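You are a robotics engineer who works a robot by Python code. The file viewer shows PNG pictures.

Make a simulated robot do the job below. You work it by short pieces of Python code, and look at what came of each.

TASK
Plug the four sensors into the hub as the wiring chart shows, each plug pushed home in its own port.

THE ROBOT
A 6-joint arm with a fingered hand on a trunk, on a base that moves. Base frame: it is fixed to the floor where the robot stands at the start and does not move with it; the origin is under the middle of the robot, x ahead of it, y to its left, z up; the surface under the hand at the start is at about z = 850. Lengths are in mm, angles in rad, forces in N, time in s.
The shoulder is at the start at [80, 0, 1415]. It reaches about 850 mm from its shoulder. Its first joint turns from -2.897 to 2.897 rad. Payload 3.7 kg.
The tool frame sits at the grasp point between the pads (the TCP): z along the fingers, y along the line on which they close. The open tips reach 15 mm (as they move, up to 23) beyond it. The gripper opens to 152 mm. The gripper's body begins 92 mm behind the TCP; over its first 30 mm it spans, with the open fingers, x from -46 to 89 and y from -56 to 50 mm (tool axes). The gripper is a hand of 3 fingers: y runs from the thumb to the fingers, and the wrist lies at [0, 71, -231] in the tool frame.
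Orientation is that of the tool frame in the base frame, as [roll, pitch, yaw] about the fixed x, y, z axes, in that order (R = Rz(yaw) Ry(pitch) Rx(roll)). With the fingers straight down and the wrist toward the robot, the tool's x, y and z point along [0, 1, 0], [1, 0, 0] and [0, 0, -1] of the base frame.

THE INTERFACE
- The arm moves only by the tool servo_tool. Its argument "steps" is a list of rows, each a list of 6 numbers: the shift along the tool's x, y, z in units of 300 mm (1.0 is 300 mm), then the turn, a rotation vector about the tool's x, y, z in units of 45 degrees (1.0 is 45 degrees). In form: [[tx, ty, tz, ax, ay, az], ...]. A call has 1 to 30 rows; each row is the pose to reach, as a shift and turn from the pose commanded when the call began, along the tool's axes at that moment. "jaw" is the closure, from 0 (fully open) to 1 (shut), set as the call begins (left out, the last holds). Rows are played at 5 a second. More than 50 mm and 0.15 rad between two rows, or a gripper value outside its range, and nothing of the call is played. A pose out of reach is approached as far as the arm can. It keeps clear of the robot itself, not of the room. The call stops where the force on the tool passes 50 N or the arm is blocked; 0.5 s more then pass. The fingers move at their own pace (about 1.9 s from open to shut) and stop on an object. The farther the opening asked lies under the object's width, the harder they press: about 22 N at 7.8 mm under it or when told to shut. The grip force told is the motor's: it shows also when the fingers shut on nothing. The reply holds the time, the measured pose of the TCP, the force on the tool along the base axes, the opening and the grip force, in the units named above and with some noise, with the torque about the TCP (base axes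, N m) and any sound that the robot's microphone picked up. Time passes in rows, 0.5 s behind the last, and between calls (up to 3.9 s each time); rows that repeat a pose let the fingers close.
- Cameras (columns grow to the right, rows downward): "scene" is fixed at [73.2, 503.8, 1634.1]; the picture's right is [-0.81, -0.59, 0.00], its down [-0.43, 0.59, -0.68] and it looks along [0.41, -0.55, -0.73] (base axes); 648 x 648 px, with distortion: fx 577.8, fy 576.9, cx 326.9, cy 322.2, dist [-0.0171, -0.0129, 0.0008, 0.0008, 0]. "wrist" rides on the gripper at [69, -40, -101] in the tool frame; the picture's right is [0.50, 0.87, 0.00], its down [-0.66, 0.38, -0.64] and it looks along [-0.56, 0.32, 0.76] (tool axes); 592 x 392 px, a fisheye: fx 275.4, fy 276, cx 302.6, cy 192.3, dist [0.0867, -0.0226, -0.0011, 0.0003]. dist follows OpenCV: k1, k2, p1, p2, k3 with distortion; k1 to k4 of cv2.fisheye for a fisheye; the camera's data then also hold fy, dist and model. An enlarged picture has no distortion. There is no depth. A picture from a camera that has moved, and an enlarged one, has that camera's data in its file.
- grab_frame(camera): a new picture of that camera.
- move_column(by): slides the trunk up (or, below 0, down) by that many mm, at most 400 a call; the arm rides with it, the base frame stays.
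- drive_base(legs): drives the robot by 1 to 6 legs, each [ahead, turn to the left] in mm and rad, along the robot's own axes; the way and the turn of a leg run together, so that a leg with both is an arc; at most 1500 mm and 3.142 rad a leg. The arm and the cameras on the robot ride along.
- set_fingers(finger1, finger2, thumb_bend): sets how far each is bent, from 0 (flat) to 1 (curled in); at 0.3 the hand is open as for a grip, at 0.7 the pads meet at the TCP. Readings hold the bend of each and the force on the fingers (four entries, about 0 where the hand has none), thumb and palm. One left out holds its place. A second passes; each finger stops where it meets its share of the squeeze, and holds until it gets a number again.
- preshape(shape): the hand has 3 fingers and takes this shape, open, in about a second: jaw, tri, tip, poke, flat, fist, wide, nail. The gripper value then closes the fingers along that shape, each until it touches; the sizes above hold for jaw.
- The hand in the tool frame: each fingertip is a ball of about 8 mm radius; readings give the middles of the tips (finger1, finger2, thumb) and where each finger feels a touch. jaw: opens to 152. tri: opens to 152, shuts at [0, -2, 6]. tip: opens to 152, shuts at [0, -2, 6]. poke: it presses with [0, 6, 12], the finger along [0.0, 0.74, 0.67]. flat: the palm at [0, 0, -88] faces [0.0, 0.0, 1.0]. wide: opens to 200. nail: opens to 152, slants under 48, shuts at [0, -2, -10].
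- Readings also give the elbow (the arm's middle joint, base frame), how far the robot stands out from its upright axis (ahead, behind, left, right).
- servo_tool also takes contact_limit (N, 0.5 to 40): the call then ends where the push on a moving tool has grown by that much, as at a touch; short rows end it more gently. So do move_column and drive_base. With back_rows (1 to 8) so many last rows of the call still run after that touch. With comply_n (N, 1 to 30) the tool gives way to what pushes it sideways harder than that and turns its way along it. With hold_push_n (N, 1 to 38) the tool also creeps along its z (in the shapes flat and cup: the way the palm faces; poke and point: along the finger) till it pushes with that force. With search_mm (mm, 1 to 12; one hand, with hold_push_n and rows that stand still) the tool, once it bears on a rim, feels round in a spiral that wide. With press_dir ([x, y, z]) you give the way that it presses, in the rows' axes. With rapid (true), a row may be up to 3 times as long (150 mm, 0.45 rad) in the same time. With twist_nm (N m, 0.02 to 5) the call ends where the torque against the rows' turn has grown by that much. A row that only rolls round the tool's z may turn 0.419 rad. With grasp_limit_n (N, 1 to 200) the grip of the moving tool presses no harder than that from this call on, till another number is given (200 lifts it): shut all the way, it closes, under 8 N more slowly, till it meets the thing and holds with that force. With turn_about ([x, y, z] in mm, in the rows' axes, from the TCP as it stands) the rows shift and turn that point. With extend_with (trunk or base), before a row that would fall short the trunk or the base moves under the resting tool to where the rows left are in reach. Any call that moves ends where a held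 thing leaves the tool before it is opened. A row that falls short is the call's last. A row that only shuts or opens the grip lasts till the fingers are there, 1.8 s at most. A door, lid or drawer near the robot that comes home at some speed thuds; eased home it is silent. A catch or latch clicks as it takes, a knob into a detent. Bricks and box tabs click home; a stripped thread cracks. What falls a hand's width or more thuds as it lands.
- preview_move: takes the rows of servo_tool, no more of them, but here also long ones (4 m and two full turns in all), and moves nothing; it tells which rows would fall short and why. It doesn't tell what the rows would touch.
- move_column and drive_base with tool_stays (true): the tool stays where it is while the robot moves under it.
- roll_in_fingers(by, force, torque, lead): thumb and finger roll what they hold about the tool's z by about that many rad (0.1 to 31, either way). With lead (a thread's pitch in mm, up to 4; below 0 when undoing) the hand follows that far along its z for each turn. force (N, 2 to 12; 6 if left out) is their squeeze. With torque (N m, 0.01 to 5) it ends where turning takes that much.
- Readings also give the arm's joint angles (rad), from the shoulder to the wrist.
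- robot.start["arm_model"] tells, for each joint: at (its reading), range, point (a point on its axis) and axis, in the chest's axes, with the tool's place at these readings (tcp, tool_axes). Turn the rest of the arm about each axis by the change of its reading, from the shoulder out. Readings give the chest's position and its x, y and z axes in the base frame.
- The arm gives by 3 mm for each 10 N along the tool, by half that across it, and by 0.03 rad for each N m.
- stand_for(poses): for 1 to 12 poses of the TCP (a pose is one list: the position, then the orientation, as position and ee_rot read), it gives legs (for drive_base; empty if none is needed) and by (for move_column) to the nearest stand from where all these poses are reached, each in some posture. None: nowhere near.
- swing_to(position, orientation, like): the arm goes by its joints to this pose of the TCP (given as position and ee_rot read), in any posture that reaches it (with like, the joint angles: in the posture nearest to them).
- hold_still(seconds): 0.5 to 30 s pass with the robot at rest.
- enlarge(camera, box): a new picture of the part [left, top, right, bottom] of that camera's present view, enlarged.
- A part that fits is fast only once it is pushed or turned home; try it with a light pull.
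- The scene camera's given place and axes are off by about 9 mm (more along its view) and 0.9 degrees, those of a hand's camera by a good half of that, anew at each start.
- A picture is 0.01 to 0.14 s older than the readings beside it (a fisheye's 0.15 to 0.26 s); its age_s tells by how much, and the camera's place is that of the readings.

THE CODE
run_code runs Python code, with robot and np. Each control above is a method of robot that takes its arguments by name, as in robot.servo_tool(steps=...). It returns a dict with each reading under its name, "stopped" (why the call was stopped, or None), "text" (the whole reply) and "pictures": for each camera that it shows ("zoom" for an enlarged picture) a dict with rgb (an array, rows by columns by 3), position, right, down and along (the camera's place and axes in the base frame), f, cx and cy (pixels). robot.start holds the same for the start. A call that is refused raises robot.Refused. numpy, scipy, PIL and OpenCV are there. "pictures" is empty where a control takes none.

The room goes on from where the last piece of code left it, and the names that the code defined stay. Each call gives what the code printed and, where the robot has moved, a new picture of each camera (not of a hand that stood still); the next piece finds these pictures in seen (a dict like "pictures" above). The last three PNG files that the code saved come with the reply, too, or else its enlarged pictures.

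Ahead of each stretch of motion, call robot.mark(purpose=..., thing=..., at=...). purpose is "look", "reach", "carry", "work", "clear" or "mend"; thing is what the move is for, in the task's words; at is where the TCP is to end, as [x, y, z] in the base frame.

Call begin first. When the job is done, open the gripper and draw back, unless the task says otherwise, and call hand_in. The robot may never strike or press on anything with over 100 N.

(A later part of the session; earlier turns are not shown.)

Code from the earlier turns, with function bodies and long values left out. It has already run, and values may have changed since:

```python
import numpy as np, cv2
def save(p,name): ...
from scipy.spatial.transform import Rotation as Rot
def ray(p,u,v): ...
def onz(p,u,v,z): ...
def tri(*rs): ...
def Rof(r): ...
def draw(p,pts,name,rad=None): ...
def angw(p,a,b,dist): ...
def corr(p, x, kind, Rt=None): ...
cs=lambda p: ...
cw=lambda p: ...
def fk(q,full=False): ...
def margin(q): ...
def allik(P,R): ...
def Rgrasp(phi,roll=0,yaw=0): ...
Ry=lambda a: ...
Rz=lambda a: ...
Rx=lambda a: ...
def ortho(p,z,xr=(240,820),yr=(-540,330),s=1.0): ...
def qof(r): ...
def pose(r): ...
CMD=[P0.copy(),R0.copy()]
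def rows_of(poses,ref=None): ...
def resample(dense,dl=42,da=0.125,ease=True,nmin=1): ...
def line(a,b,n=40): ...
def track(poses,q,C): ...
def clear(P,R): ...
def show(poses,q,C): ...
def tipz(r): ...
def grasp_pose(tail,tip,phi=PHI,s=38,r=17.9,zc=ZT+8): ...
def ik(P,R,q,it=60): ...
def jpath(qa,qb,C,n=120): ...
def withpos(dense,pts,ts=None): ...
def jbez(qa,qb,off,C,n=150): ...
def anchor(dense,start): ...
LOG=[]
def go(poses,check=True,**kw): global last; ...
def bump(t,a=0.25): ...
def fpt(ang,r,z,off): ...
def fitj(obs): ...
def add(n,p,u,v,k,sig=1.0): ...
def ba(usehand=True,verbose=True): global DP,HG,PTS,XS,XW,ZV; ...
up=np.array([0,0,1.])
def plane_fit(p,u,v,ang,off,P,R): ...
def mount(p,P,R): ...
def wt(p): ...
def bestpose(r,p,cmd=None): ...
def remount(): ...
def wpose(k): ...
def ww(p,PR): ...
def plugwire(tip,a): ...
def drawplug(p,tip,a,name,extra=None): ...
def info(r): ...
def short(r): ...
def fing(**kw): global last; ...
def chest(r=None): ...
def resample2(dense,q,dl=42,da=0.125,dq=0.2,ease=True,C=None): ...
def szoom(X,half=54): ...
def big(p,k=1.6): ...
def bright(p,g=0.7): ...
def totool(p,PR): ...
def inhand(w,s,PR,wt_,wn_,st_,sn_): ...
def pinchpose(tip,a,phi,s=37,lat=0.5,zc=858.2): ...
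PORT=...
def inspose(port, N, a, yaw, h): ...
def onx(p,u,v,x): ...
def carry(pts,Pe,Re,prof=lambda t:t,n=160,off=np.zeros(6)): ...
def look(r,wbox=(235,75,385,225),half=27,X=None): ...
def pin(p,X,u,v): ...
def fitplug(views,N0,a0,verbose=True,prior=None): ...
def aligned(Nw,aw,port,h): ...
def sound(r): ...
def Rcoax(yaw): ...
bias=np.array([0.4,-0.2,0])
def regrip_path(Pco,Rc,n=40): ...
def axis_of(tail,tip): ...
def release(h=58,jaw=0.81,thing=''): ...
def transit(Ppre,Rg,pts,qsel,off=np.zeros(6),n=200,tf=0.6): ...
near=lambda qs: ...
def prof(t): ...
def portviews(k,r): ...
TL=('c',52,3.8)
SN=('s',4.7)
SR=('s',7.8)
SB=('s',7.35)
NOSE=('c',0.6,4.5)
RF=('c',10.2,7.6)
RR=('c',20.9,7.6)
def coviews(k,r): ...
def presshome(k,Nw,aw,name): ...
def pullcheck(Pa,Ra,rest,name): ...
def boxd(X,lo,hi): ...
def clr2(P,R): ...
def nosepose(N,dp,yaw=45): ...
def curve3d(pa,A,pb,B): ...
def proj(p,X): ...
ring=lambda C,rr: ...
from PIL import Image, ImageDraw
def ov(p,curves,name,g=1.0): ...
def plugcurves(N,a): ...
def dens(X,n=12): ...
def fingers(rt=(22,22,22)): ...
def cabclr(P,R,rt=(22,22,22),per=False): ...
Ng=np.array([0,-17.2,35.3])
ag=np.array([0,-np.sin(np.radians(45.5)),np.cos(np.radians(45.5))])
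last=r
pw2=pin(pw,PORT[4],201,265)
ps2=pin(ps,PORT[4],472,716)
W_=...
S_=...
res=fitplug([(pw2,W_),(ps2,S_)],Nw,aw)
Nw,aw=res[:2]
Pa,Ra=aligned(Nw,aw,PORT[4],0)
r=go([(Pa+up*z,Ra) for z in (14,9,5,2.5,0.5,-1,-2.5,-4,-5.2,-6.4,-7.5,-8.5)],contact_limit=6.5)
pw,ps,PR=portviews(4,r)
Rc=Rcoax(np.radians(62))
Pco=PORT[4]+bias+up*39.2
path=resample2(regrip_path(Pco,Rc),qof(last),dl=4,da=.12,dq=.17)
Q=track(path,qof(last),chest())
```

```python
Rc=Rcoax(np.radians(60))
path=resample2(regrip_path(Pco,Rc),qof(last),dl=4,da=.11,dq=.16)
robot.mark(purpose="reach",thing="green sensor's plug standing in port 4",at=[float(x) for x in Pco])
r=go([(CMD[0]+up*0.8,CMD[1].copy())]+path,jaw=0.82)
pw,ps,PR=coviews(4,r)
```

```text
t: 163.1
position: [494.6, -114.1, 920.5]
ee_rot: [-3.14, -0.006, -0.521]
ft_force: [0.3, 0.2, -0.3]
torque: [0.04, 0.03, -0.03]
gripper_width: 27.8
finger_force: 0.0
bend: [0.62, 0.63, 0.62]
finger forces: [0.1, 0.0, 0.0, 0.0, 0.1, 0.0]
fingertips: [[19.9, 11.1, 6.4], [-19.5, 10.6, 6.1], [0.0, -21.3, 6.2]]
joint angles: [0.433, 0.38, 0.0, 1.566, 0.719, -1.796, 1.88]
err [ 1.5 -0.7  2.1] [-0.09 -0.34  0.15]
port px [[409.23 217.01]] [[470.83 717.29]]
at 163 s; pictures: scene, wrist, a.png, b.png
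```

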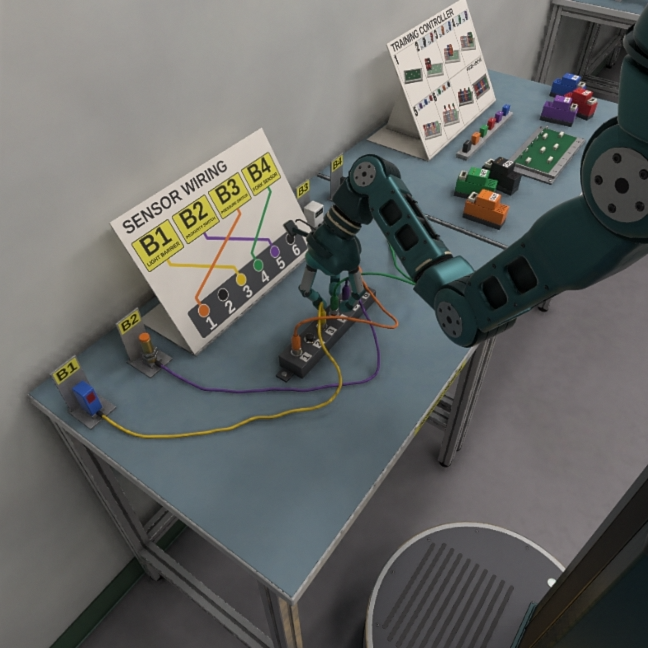

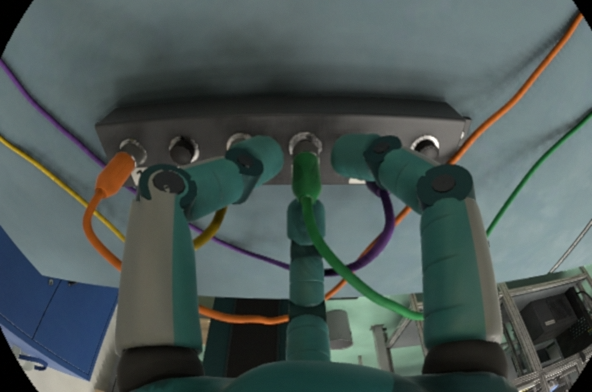

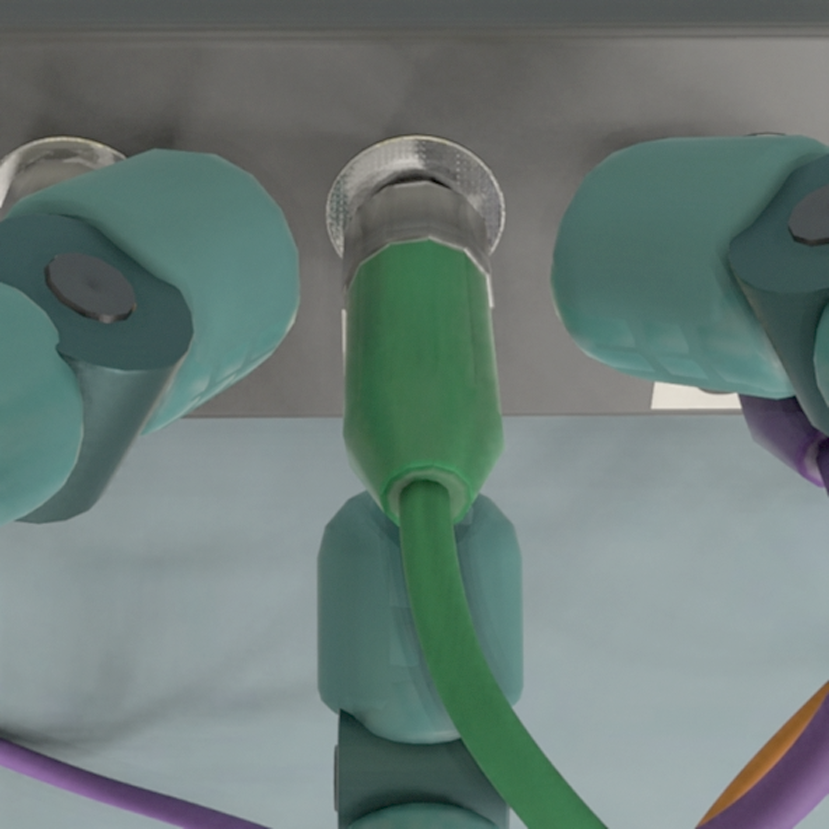

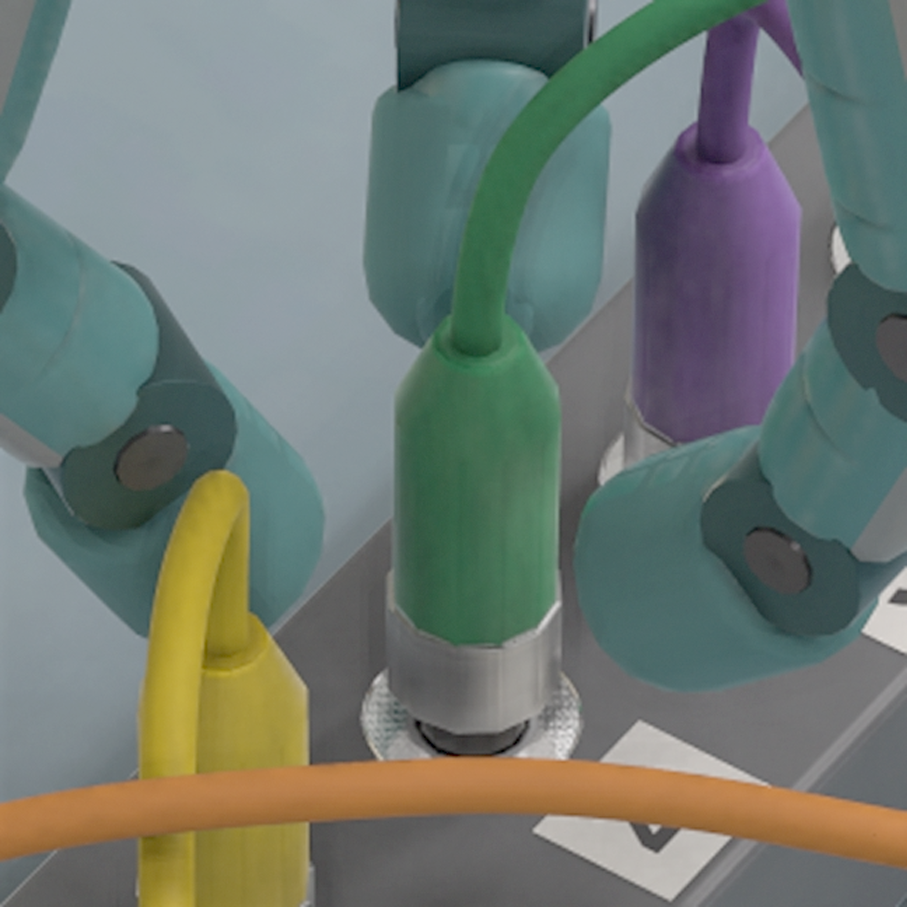

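```python
pw2=pin(pw,PORT[4],416,212); ps2=pin(ps,PORT[4],472,716)
res=fitplug([(pw2,[(RF,[(370,197),(395,183),(430,181),(460,196)]),(SR,[(342,262),(489,255)]),(RR,[(348,295),(360,265),(388,244),(430,238),(465,250),(487,280)]),(SB,[(345,350),(343,425),(496,350),(502,425)]),(TL,[(385,497),(428,465),(473,495)])]),
 (ps2,[(TL,[(437,335),(522,335),(480,364)]),(SB,[(394,410),(393,520),(560,405),(559,520)]),(RR,[(392,603),(415,630),(455,645),(505,644),(545,625)]),(RF,[(390,695),(420,722),(470,734),(520,726),(550,705)])])],PORT[4]-up*4,np.array([0,0,-1.]))
Nw,aw=res[:2]
print(Nw-PORT[4],aw,np.degrees(np.arccos(-aw[2])))
assert np.linalg.norm((Nw-PORT[4])[:2])<1.2 and -6<(Nw-PORT[4])[2]<-3 and aw[2]<-0.995
out=presshome(4,Nw,aw,"green sensor's plug")
```

```text
pin shift [-0.48  0.76  0.26]
pin shift [ 0.04  0.13 -0.08]
rms 0.21 [ 0.1 -0.1 -0.2  0.  -0.   0.1  0.5  0.5  0.4  0.3  0.1  0.1 -0.1 -0.   0.1 -0.2  0.2  0.2 -0.2  0.   0.1 -0.2  0.1  0.1 -0.3 -0.1 -0.2 -0.   0.1
  0.1 -0.  -0.5 -0.2 -0.  -0.1 -0.1]
[-0.57  0.44 -4.26] [-0.    0.01 -1.  ] 0.736072574625039
t: 165.0
position: [494.2, -114.2, 920.2]
ee_rot: [-3.14, -0.004, -0.521]
ft_force: [-0.6, -1.6, 0.4]
mean force: [-0.4, 0.19, 0.07]
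torque: [0.0, 0.03, -0.02]
gripper_width: 9.5
finger_force: 15.6
bend: [0.68, 0.67, 0.67]
finger forces: [13.8, 15.2, 0.0, 0.0, 13.4, 0.0]
fingertips: [[11.2, 6.3, 5.9], [-11.9, 7.1, 6.1], [-0.8, -12.2, 5.9]]
touch: [[6.7, 3.7, 6.3], [-8.3, 3.8, 6.1], [-0.1, -6.6, 6.4]]
joint angles: [0.433, 0.38, 0.0, 1.564, 0.717, -1.796, 1.88]
err [ 1.1 -0.8  1.8] [-0.04 -0.24  0.15]
t: 166.8
position: [496.0, -113.2, 913.0]
ee_rot: [3.142, -0.015, -0.522]
ft_force: [-2.6, 0.2, 14.7]
torque: [0.0, 0.07, -0.02]
gripper_width: 10.4
finger_force: 22.2
bend: [0.68, 0.68, 0.67]
finger forces: [21.7, 26.1, 0.1, 0.1, 21.3, 0.0]
fingertips: [[9.9, 6.0, 5.9], [-10.9, 6.2, 5.3], [-0.3, -12.2, 5.4]]
touch: [[6.1, 4.5, 5.3], [-7.1, 3.9, 5.4], [0.3, -6.6, 5.5]]
joint angles: [0.428, 0.375, 0.0, 1.541, 0.709, -1.765, 1.857]
heard: snap
err [2.54 0.12 9.54] [ 0.27 -0.47  0.1 ]
depth [ 2.54  0.12 -5.41] rest 5.744965766134214
at 167 s; pictures: scene, wrist
```

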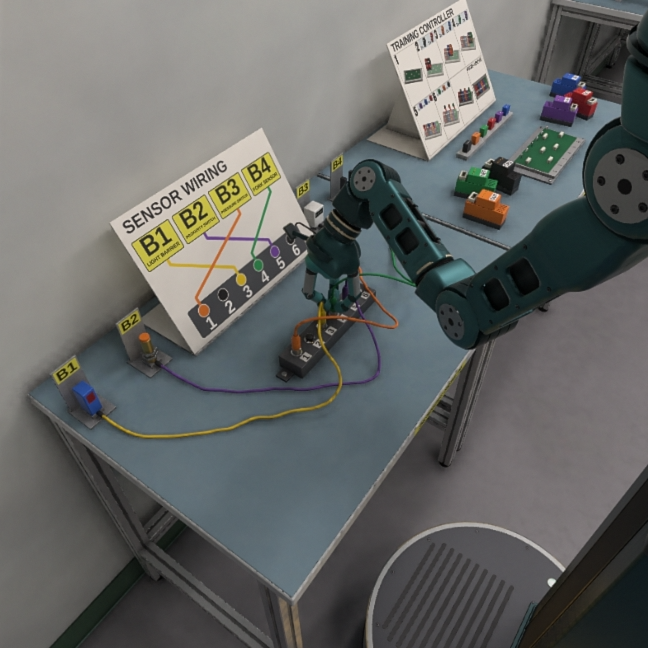

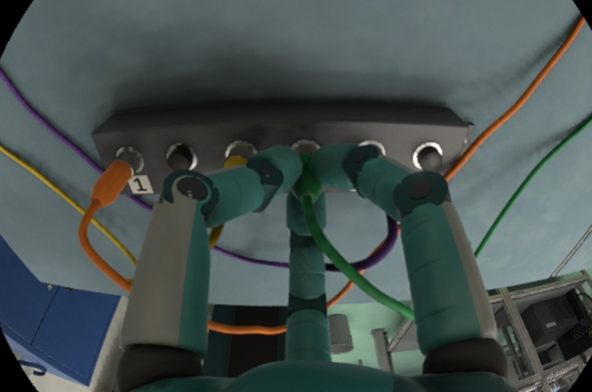

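```python
Pa,Ra,rest=out
zt=-rest+3.2
robot.mark(purpose="work",thing="light pull on green sensor's plug in port 4",at=[float(x) for x in Pa+up*zt])
r=go([(Pa+up*z,Ra) for z in (-11,-7.5,-5,-3.6,zt,zt,zt)])
```

```text
t: 168.4
position: [494.4, -113.8, 914.9]
ee_rot: [3.14, -0.009, -0.522]
ft_force: [-1.7, -0.2, -2.1]
mean force: [-1.66, 0.3, -1.99]
torque: [-0.01, 0.05, 0.01]
gripper_width: 10.0
finger_force: 21.8
bend: [0.68, 0.68, 0.67]
finger forces: [19.7, 21.3, 0.1, 0.0, 18.9, 0.0]
fingertips: [[9.9, 6.0, 5.9], [-11.2, 6.7, 5.5], [-0.3, -12.2, 5.4]]
touch: [[6.0, 4.3, 5.6], [-7.1, 4.1, 6.0], [0.5, -6.5, 4.8]]
joint angles: [0.429, 0.374, 0.0, 1.557, 0.71, -1.778, 1.868]
err [ 0.94 -0.48 -0.96] [ 0.34 -0.12  0.09]
at 168 s; pictures: scene, wrist
```

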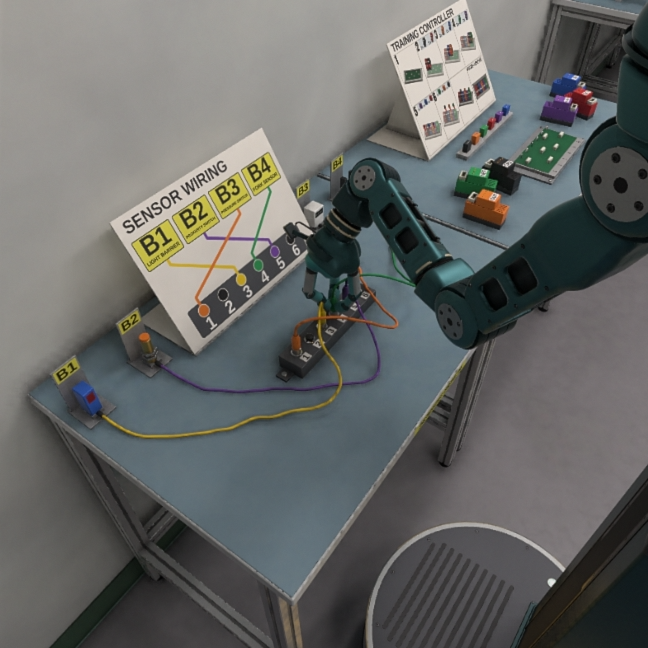

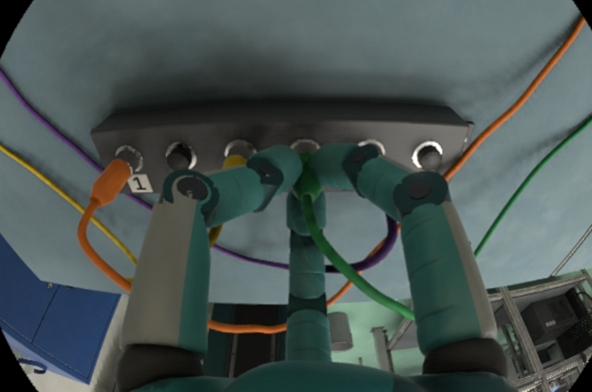

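```python
zt+=1.2
robot.mark(purpose="work",thing="light pull on green sensor's plug in port 4",at=[float(x) for x in Pa+up*zt])
r=go([(Pa+up*zt,Ra)]*3)
```

```text
t: 169.1
position: [494.8, -113.5, 916.1]
ee_rot: [3.138, -0.009, -0.522]
ft_force: [-2.1, -0.3, -3.1]
mean force: [-2.26, 0.11, -4.3]
torque: [0.03, 0.05, -0.01]
gripper_width: 9.9
finger_force: 22.2
bend: [0.68, 0.68, 0.67]
finger forces: [19.2, 21.0, 0.0, 0.0, 18.6, 0.0]
fingertips: [[9.9, 6.0, 5.9], [-11.7, 7.1, 5.9], [-0.3, -12.2, 5.4]]
touch: [[5.7, 3.5, 5.9], [-6.8, 4.3, 6.1], [0.8, -7.7, 4.9]]
joint angles: [0.429, 0.374, 0.0, 1.56, 0.71, -1.784, 1.871]
err [ 1.34 -0.18 -0.96] [ 0.24 -0.06  0.09]
at 169 s; pictures: scene, wrist
```

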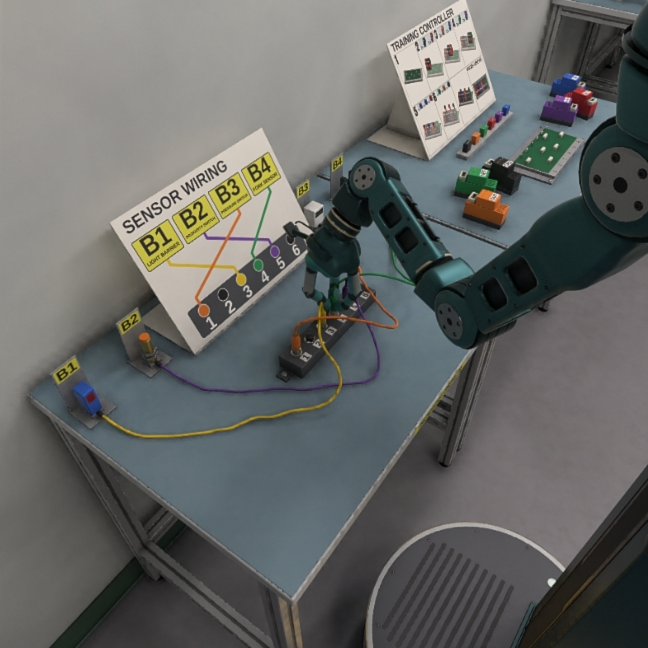

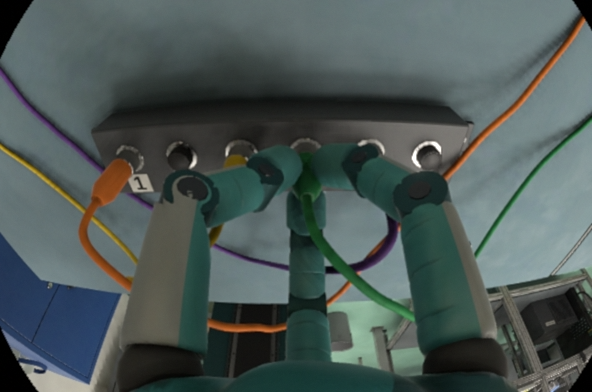

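```python
P,R=CMD[0].copy(),CMD[1].copy()
robot.mark(purpose="clear",thing="green sensor's plug in port 4",at=[float(x) for x in P+up*98])
r=go([(P,R),(P+up*4,R),(P+up*14,R)],jaw=0.82)
r=robot.move_column(by=84,contact_limit=6) if False else robot.move_column(by=84)
last=r;LOG.append(r);CMD[0]=CMD[0]+up*84
print(r['text'])
s=szoom(PORT[4]+np.array([0,25,25]),62);save(big(bright(s,.6),1.5),'a.png')
w=robot.enlarge(camera='wrist',box=[150,20,450,230])['pictures']['zoom'];save(big(bright(w,.6),1.6),'b.png')
print(robot.start['position'],robot.start['ee_rot'])
```

```text
t: 170.8
position: [495.0, -112.5, 933.1]
ee_rot: [3.139, -0.011, -0.52]
ft_force: [0.1, 0.0, -0.4]
torque: [0.0, 0.01, -0.01]
gripper_width: 27.4
finger_force: 0.0
bend: [0.63, 0.63, 0.63]
finger forces: [0.1, 0.0, 0.1, 0.0, 0.0, 0.1]
fingertips: [[18.6, 11.3, 5.8], [-18.4, 12.4, 5.7], [-0.6, -21.7, 6.0]]
joint angles: [0.429, 0.386, 0.0, 1.609, 0.719, -1.826, 1.908]
err [1.54 0.82 2.04] [ 0.24 -0.19  0.21]
t: 172.4
position: [493.4, -113.7, 1016.2]
ee_rot: [3.139, -0.011, -0.52]
ft_force: [-0.6, -0.7, 0.0]
torque: [0.01, -0.02, -0.03]
gripper_width: 27.4
finger_force: 0.1
shape: jaw
bend: [0.63, 0.63, 0.63]
finger forces: [0.0, 0.1, 0.1, 0.0, 0.0, 0.0]
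fingertips: [[18.6, 11.3, 5.8], [-18.4, 12.4, 5.7], [-0.6, -21.7, 6.0]]
joint angles: [0.429, 0.386, 0.0, 1.606, 0.719, -1.824, 1.908]
elbow: [224.4, -68.8, 1171.1]
trunk travel left (down, up): [-835.0, 5.0]
robot x, y, heading: [1.1, 0.9, 0.003]
stands out: [603.0, 268.0, 304.0, 304.0]
chest position: [0.2, 0.6, 1474.3]
chest axes: [[1.0, 0.0, 0.0], [0.0, 1.0, 0.0001], [0.0, -0.0001, 1.0]]
[483.7, -354.9, 1066.1] [-3.138, -0.002, 1.572]
at 172 s; pictures: scene, wrist, a.png, b.png
```

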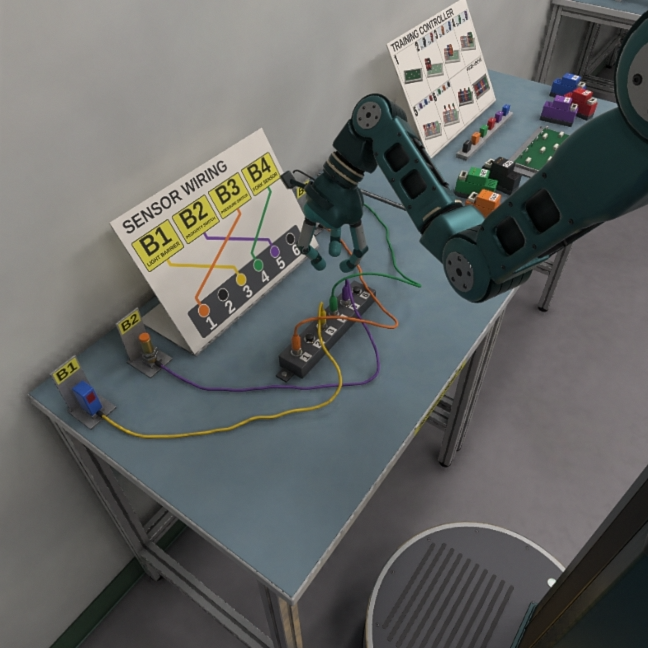

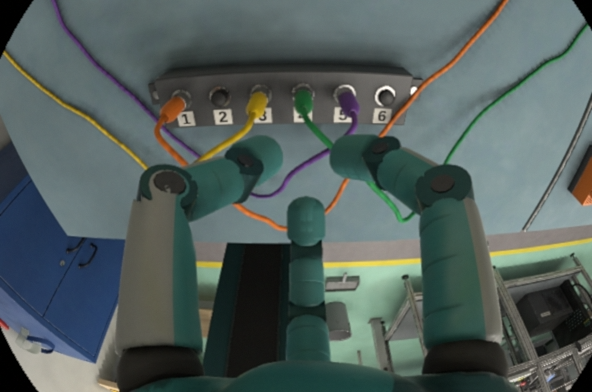

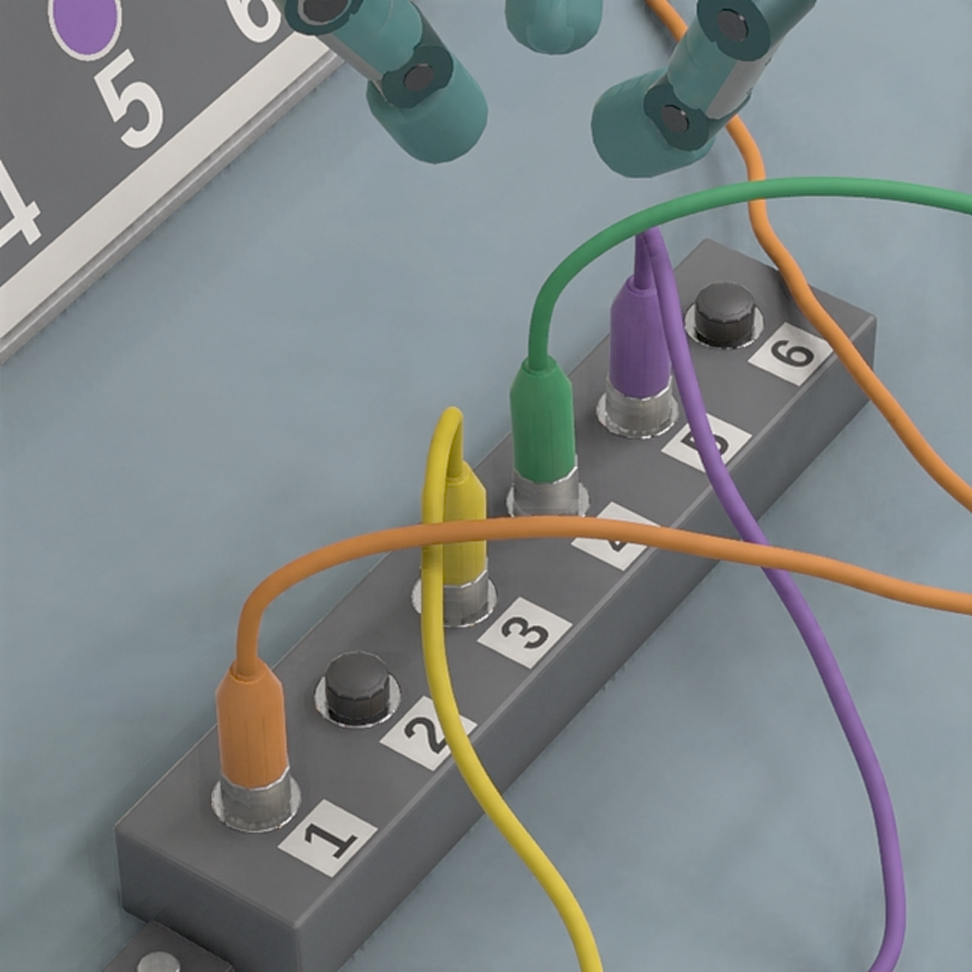

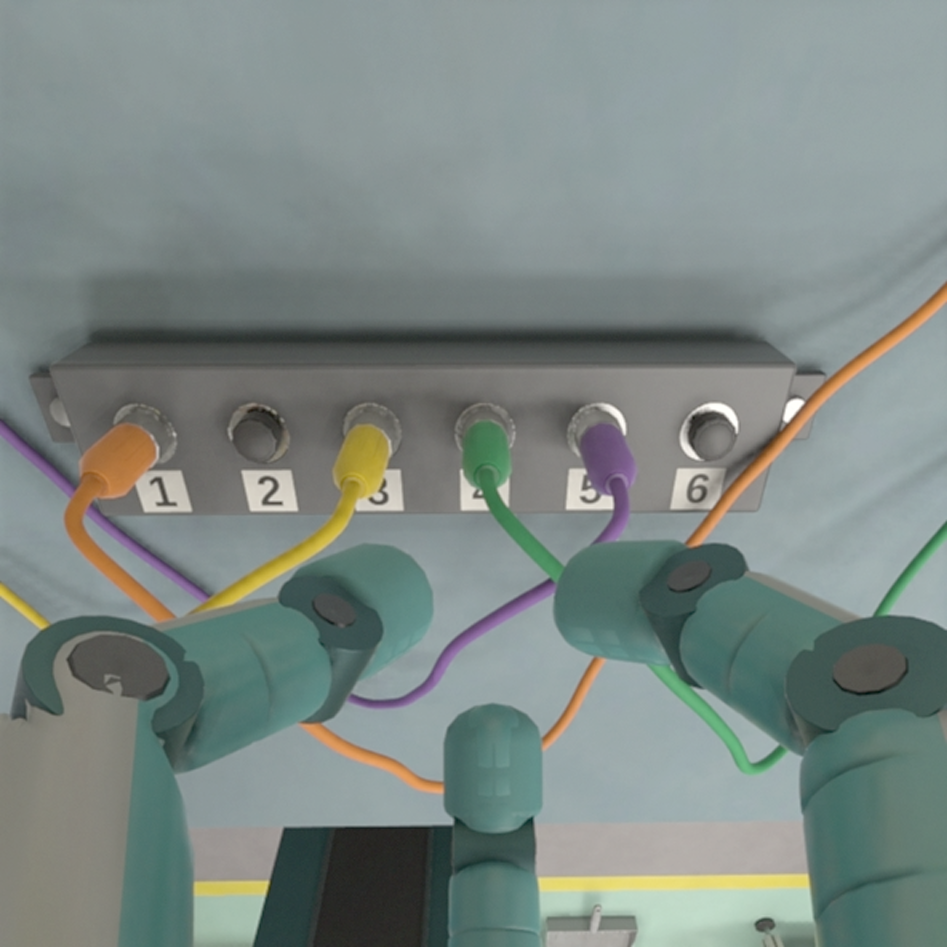

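```python
def hv(k,half=17):
    s=szoom(PORT[k]+up*20,half);p=cs(bright(s,.6));ov_=Image.fromarray(p['rgb'].astype(np.uint8));d=ImageDraw.Draw(ov_)
    for c,col in plugcurves(PORT[k]-up*10,np.array([0,0,-1.]))[1:]+[(ring(PORT[k],9.8),(255,0,0))]:
        d.line([tuple(x) for x in proj(p,c)],fill=col if col[0] else (0,255,255),width=1)
    return np.array(ov_.resize((520,520)))
Image.fromarray(np.vstack([np.hstack([hv(1),hv(3)]),np.hstack([hv(4),hv(5)])])).save('a.png')
s=robot.enlarge(camera='scene',box=[30,110,400,480])['pictures']['zoom'];save(big(bright(s,.7),1.6),'b.png')
P,R=CMD[0].copy(),CMD[1].copy()
for dP,tl in (((0,0,45),0),((-30,0,50),10),((-40,0,60),14)):
    R2=Rot.from_rotvec([0,-np.radians(tl),0]).as_matrix()@R
    q,e=ik(P+np.array(dP)-chest(),R2,qof(last));print(dP,tl,q.round(2),round(float(margin(q)),2),clr2(P+np.array(dP),R2).round(0))
```

```text
(0, 0, 45) 0 [ 0.43  0.44  1.71  0.75 -1.94  2.01] 0.07 [194.  74. 140. 247. 180.]
(-30, 0, 50) 10 [ 0.51  0.27  1.96  0.83 -1.91  1.94] 0.1 [238.  79. 145. 274. 185.]
(-40, 0, 60) 14 [ 0.55  0.22  2.05  0.88 -1.9   1.93] 0.11 [251.  89. 155. 289. 195.]
at 172 s; pictures: a.png, b.png
```

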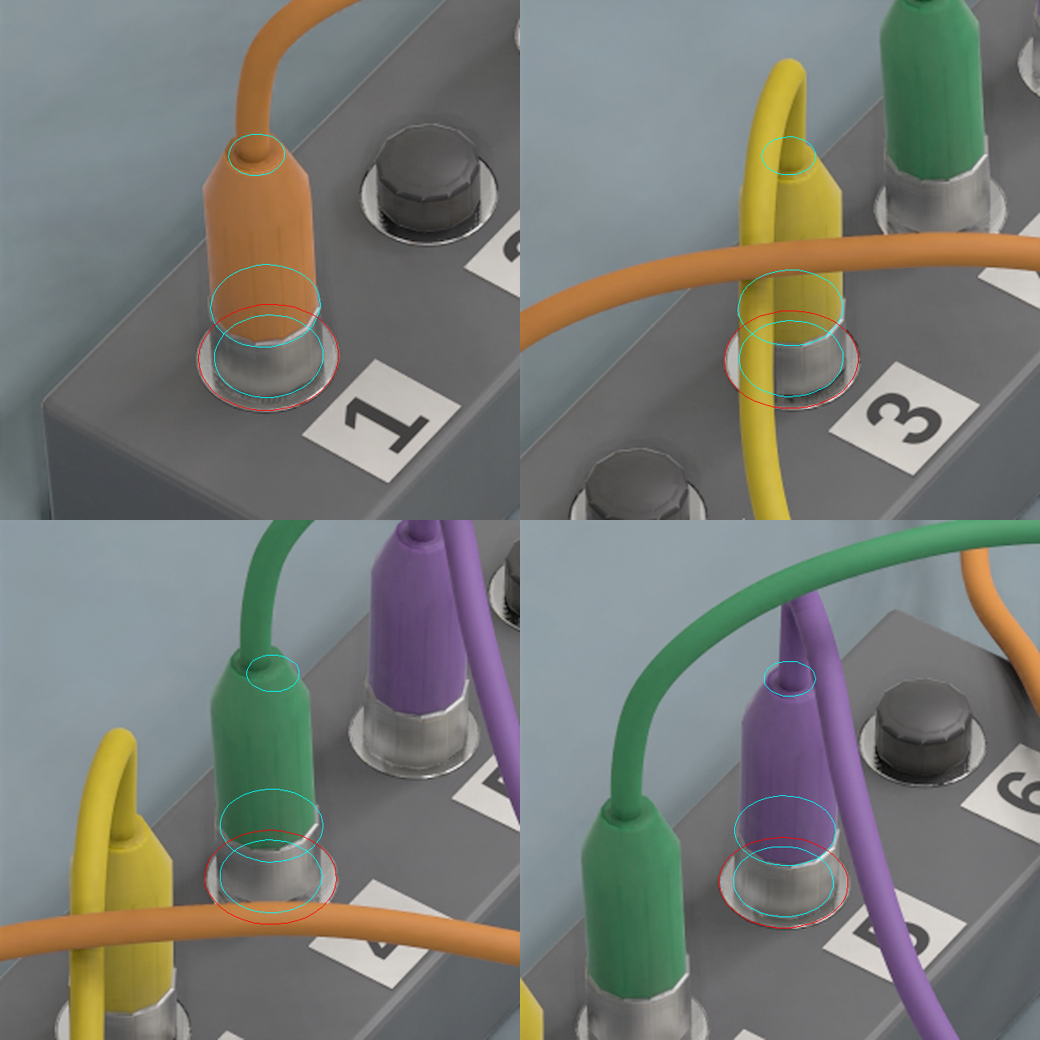

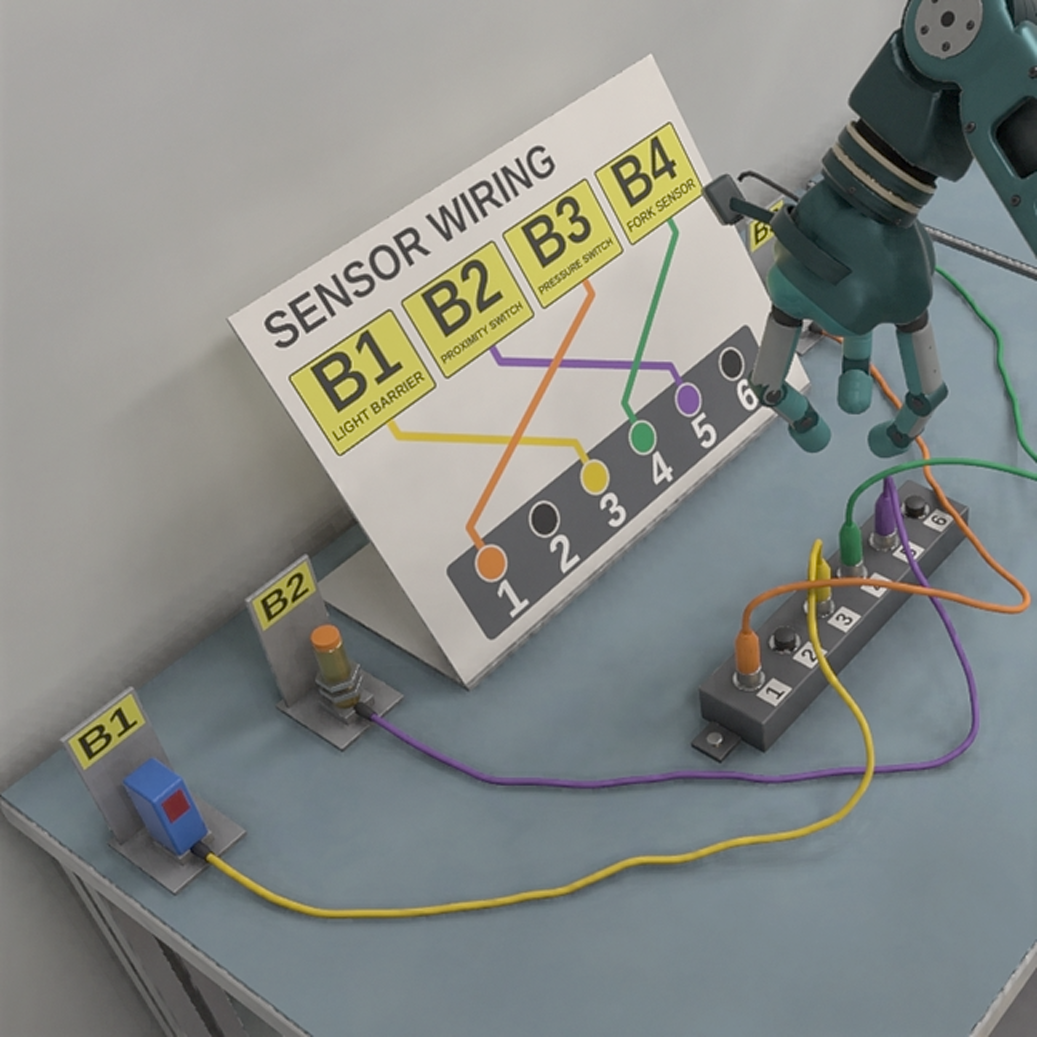

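```python
s=szoom(PORT[4]+np.array([0,-12,18]),24);ps=cs(big(bright(s,.55),1.6));save(ps,'a.png')
w=robot.enlarge(camera='wrist',box=[270,70,370,140])['pictures']['zoom'];PR=bestpose(last,w,tuple(CMD));pw=ww(big(bright(w,.55),1.7),PR);save(pw,'b.png')
print(proj(ps,PORT[4]),proj(ps,PORT[5]),proj(pw,PORT[4]),proj(pw,PORT[5]))
```

```text
[[450.88 752.16]] [[696.97 501.76]] [[323.64 406.41]] [[735.41 404.62]]
at 172 s; pictures: a.png, b.png
```

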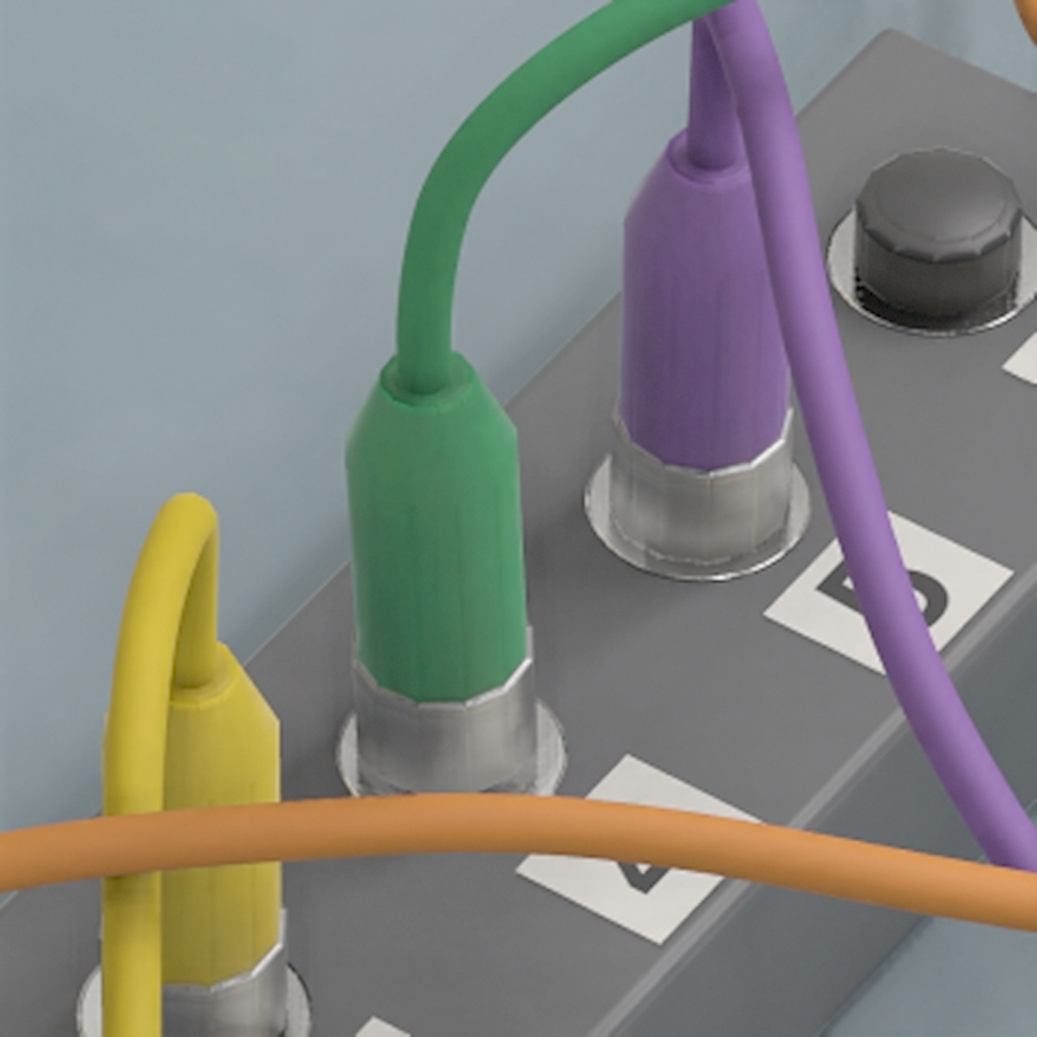

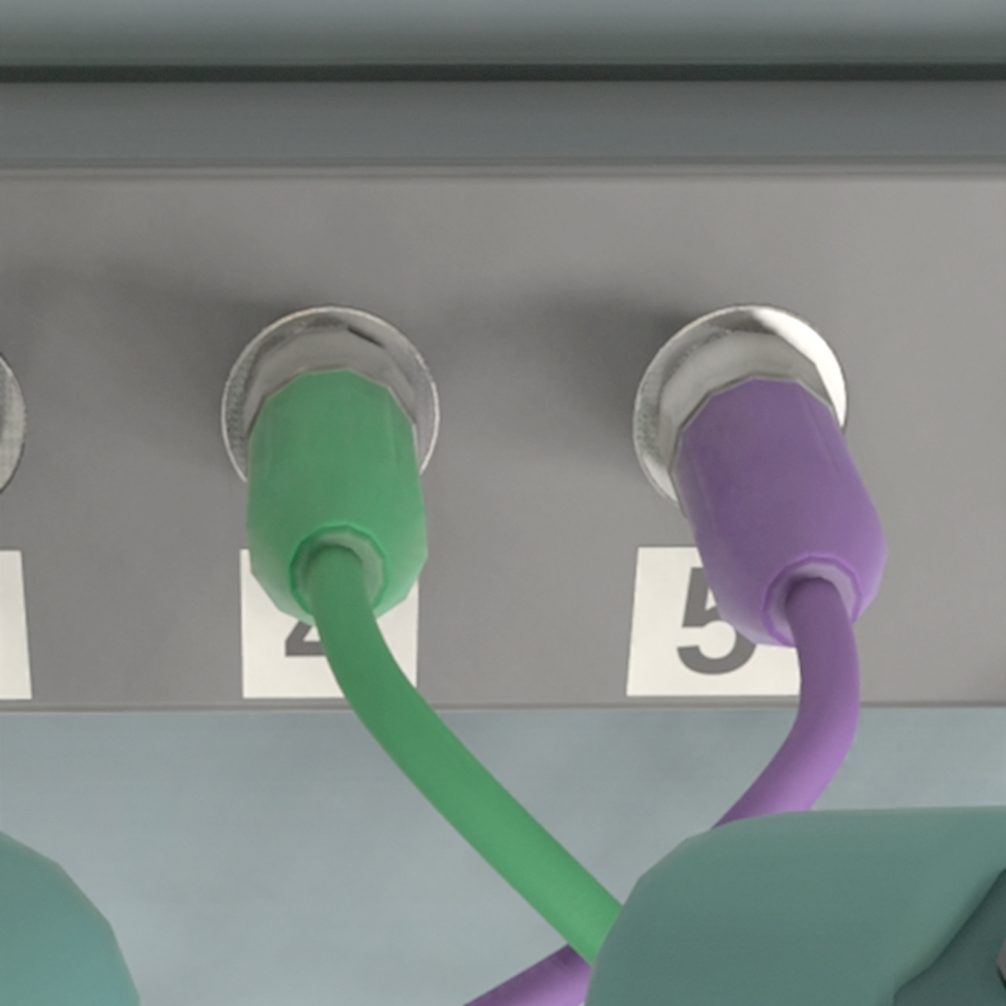

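```python
pw2=pin(pw,PORT[4],330,410); ps2=pin(ps,PORT[4],451,752)
res=fitplug([(pw2,[(RR,[(250,430),(268,398),(305,373),(345,368),(388,388),(413,424)]),(SB,[(247,490),(247,530),(421,480),(427,540)]),(TL,[(291,575),(310,535),(340,524),(372,538),(389,575)])]),
 (ps2,[(TL,[(380,376),(475,374),(428,405)]),(SB,[(346,455),(352,590),(518,440),(525,590)]),(RR,[(357,660),(380,688),(415,703),(465,704),(505,690),(529,660)]),(RF,[(362,765),(400,790),(500,790),(533,762)])])],PORT[4]-up*10,np.array([0,0,-1.]))
print('green',res[0]-PORT[4],res[1],np.degrees(np.arccos(-res[1][2])))
pw3=pin(pw,PORT[5],740,409); ps3=pin(ps,PORT[5],697,502)
res5=fitplug([(pw3,[(RR,[(680,435),(710,396),(752,378),(797,381),(828,405)]),(SB,[(690,520),(698,553),(860,478),(882,530)]),(TL,[(764,605),(785,566),(815,553),(850,565),(866,595)])]),
 (ps3,[(TL,[(668,155),(715,182)]),(SB,[(623,230),(619,380),(788,380)]),(RR,[(614,415),(632,445),(665,467),(710,474),(755,466),(785,440)]),(RF,[(615,525),(650,555),(700,565),(750,557),(782,532)])])],PORT[5]-up*10,np.array([0,0,-1.]))
print('purple',res5[0]-PORT[5],res5[1],np.degrees(np.arccos(-res5[1][2])))
```

```text
pin shift [ 0.29  0.58 -0.11]
pin shift [ 0.    0.01 -0.01]
rms 0.21 [ 0.3  0.3  0.3  0.2  0.1 -0.1 -0.1 -0.2  0.1 -0.2  0.1  0.1  0.   0.1 -0.1 -0.3 -0.1 -0.2  0.   0.3 -0.2 -0.4 -0.1  0.1  0.1  0.1 -0.   0.2 -0.6
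 -0.1 -0.2 -0.1]
green [-0.93  0.27 -8.15] [-0.07  0.   -1.  ] 3.9088894593711285
pin shift [ 0.33  0.43 -0.19]
pin shift [ 0.01 -0.01  0.02]
rms 0.23 [ 0.4  0.4  0.4  0.1 -0.  -0.4 -0.1 -0.1 -0.4 -0.1 -0.  -0.1 -0.  -0.3 -0.  -0.2  0.1  0.2 -0.2 -0.3  0.2  0.1  0.1 -0.   0.  -0.5 -0.3 -0.  -0.1
 -0.1]
purple [-0.83  0.31 -9.86] [-0.01  0.01 -1.  ] 0.5537292377627868
at 172 s; pictures: none, as the robot has not moved
```

```python
Ngr,agr=res[0].copy(),res[1].copy()
for r_ in LOG[-7:]: print([l for l in r_['text'].split('\n') if l.startswith(('t:','heard','ft_force','mean','position','stopped'))])
s=szoom(PORT[4]+np.array([-25,-5,50]),50);ps=cs(big(bright(s,.55),1.5));ps=pin(ps,PORT[5],*proj(ps,PORT[5])[0]);save(ps,'a.png')
w=robot.enlarge(camera='wrist',box=[225,70,405,220])['pictures']['zoom'];pw=ww(big(bright(w,.55),1.7),PR);save(pw,'b.png')
print(proj(pw,PORT[4]))
```

```text
['t: 163.1', 'position: [494.6, -114.1, 920.5]', 'ft_force: [0.3, 0.2, -0.3]']
['t: 165.0', 'position: [494.2, -114.2, 920.2]', 'ft_force: [-0.6, -1.6, 0.4]', 'mean force: [-0.4, 0.19, 0.07]']
['t: 166.8', 'position: [496.0, -113.2, 913.0]', 'ft_force: [-2.6, 0.2, 14.7]', 'heard: snap']
['t: 168.4', 'position: [494.4, -113.8, 914.9]', 'ft_force: [-1.7, -0.2, -2.1]', 'mean force: [-1.66, 0.3, -1.99]']
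['t: 169.1', 'position: [494.8, -113.5, 916.1]', 'ft_force: [-2.1, -0.3, -3.1]', 'mean force: [-2.26, 0.11, -4.3]']
['t: 170.8', 'position: [495.0, -112.5, 933.1]', 'ft_force: [0.1, 0.0, -0.4]']
['t: 172.4', 'position: [493.4, -113.7, 1016.2]', 'ft_force: [-0.6, -0.7, 0.0]']
pin shift [0. 0. 0.]
[[428.82 248.61]]
at 172 s; pictures: a.png, b.png
```

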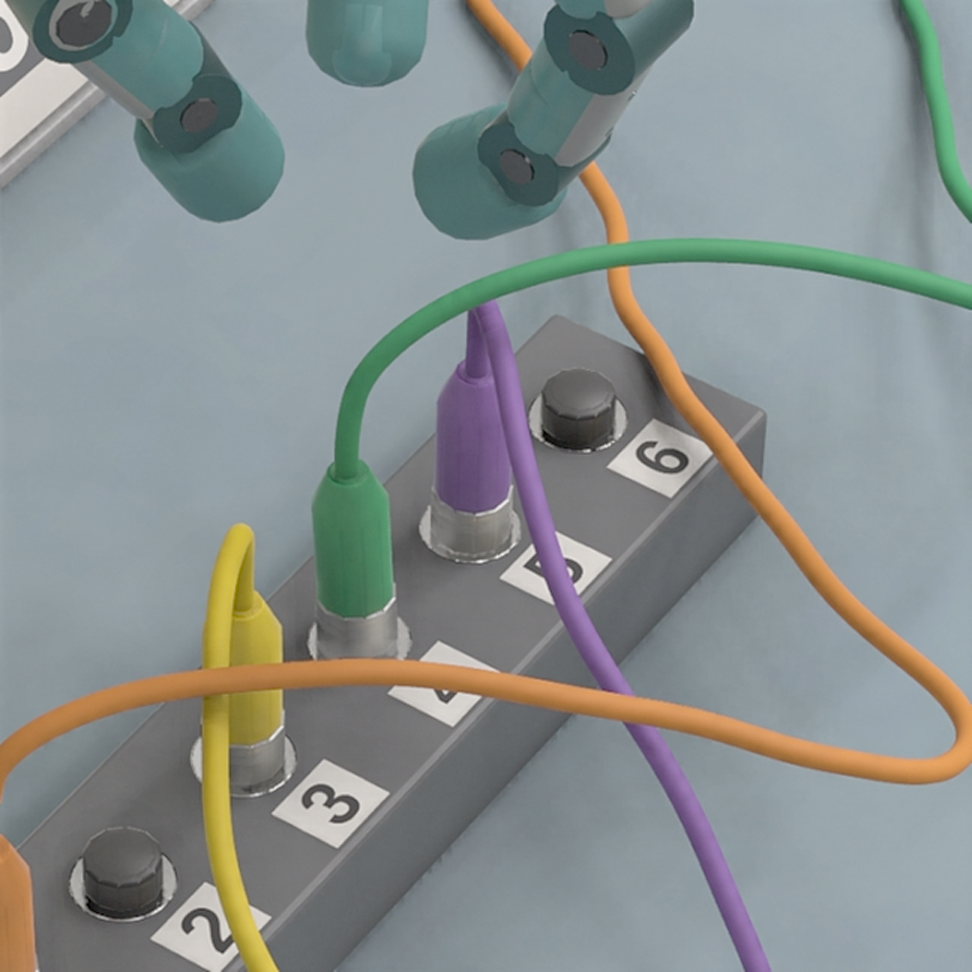

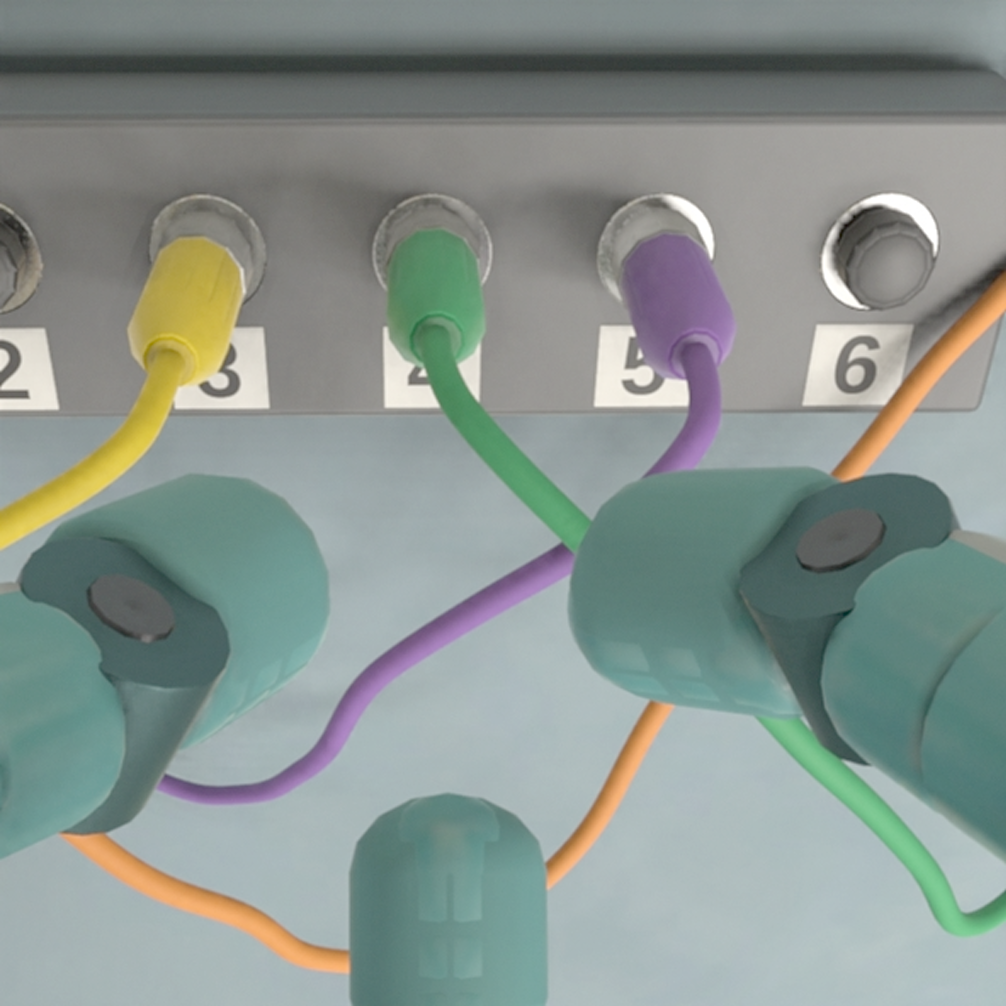

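```python
pw2=pin(pw,PORT[4],432,254)
print('purple');curve3d(pw2,[(703,390),(700,430),(675,465),(560,560),(510,590),(450,625),(400,658),(355,700)],ps,[(478,365),(480,315),(487,305),(500,345),(512,410),(527,480),(552,560),(585,645),(620,695),(660,760),(700,840),(755,970)])
print('green');curve3d(pw2,[(440,370),(465,415),(505,460),(545,497),(580,530),(790,730),(850,785),(910,850)],ps,[(346,460),(350,410),(370,365),(420,322),(480,292),(560,265),(650,250),(750,252),(850,264),(970,293)])
print('yellow');curve3d(pw2,[(160,395),(135,440),(95,475),(50,502),(5,527)],ps,[(245,600),(245,540),(237,535),(222,580),(215,660),(216,760),(224,870),(255,960)])
```

```text
pin shift [ 0.8   0.53 -0.29]
purple
(703, 390) [[492.0, -150.0, 931.0], [487.0, -153.0, 920.0]]
(700, 430) [[490.0, -149.0, 939.0], [488.0, -150.0, 936.0]]
(675, 465) [[487.0, -145.0, 944.0], [486.0, -145.0, 942.0]]
(560, 560) [[478.0, -129.0, 954.0], [472.0, -130.0, 944.0]]
(510, 590) [[474.0, -123.0, 954.0], [466.0, -124.0, 942.0]]
(450, 625) [[456.0, -115.0, 937.0]]
(400, 658) [[446.0, -107.0, 930.0], [423.0, -107.0, 897.0], [419.0, -107.0, 891.0]]
(355, 700) [[436.0, -100.0, 929.0], [430.0, -99.0, 920.0], [400.0, -97.0, 879.0]]
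green
(440, 370) [[496.0, -113.0, 933.0]]
(465, 415) [[494.0, -116.0, 944.0]]
(505, 460) [[491.0, -121.0, 951.0]]
(545, 497) [[488.0, -126.0, 954.0]]
(580, 530) [[484.0, -131.0, 957.0]]
(790, 730) [[455.0, -162.0, 962.0]]
(850, 785) [[443.0, -173.0, 959.0]]
(910, 850) [[424.0, -188.0, 953.0]]
yellow
(160, 395) [[491.0, -74.0, 930.0], [494.0, -75.0, 936.0]]
(135, 440) [[489.0, -72.0, 941.0], [489.0, -72.0, 941.0]]
(95, 475) [[485.0, -66.0, 943.0], [487.0, -67.0, 947.0]]
(50, 502) [[485.0, -61.0, 949.0]]
(5, 527) [[482.0, -55.0, 950.0]]
at 172 s; pictures: none, as the robot has not moved
```

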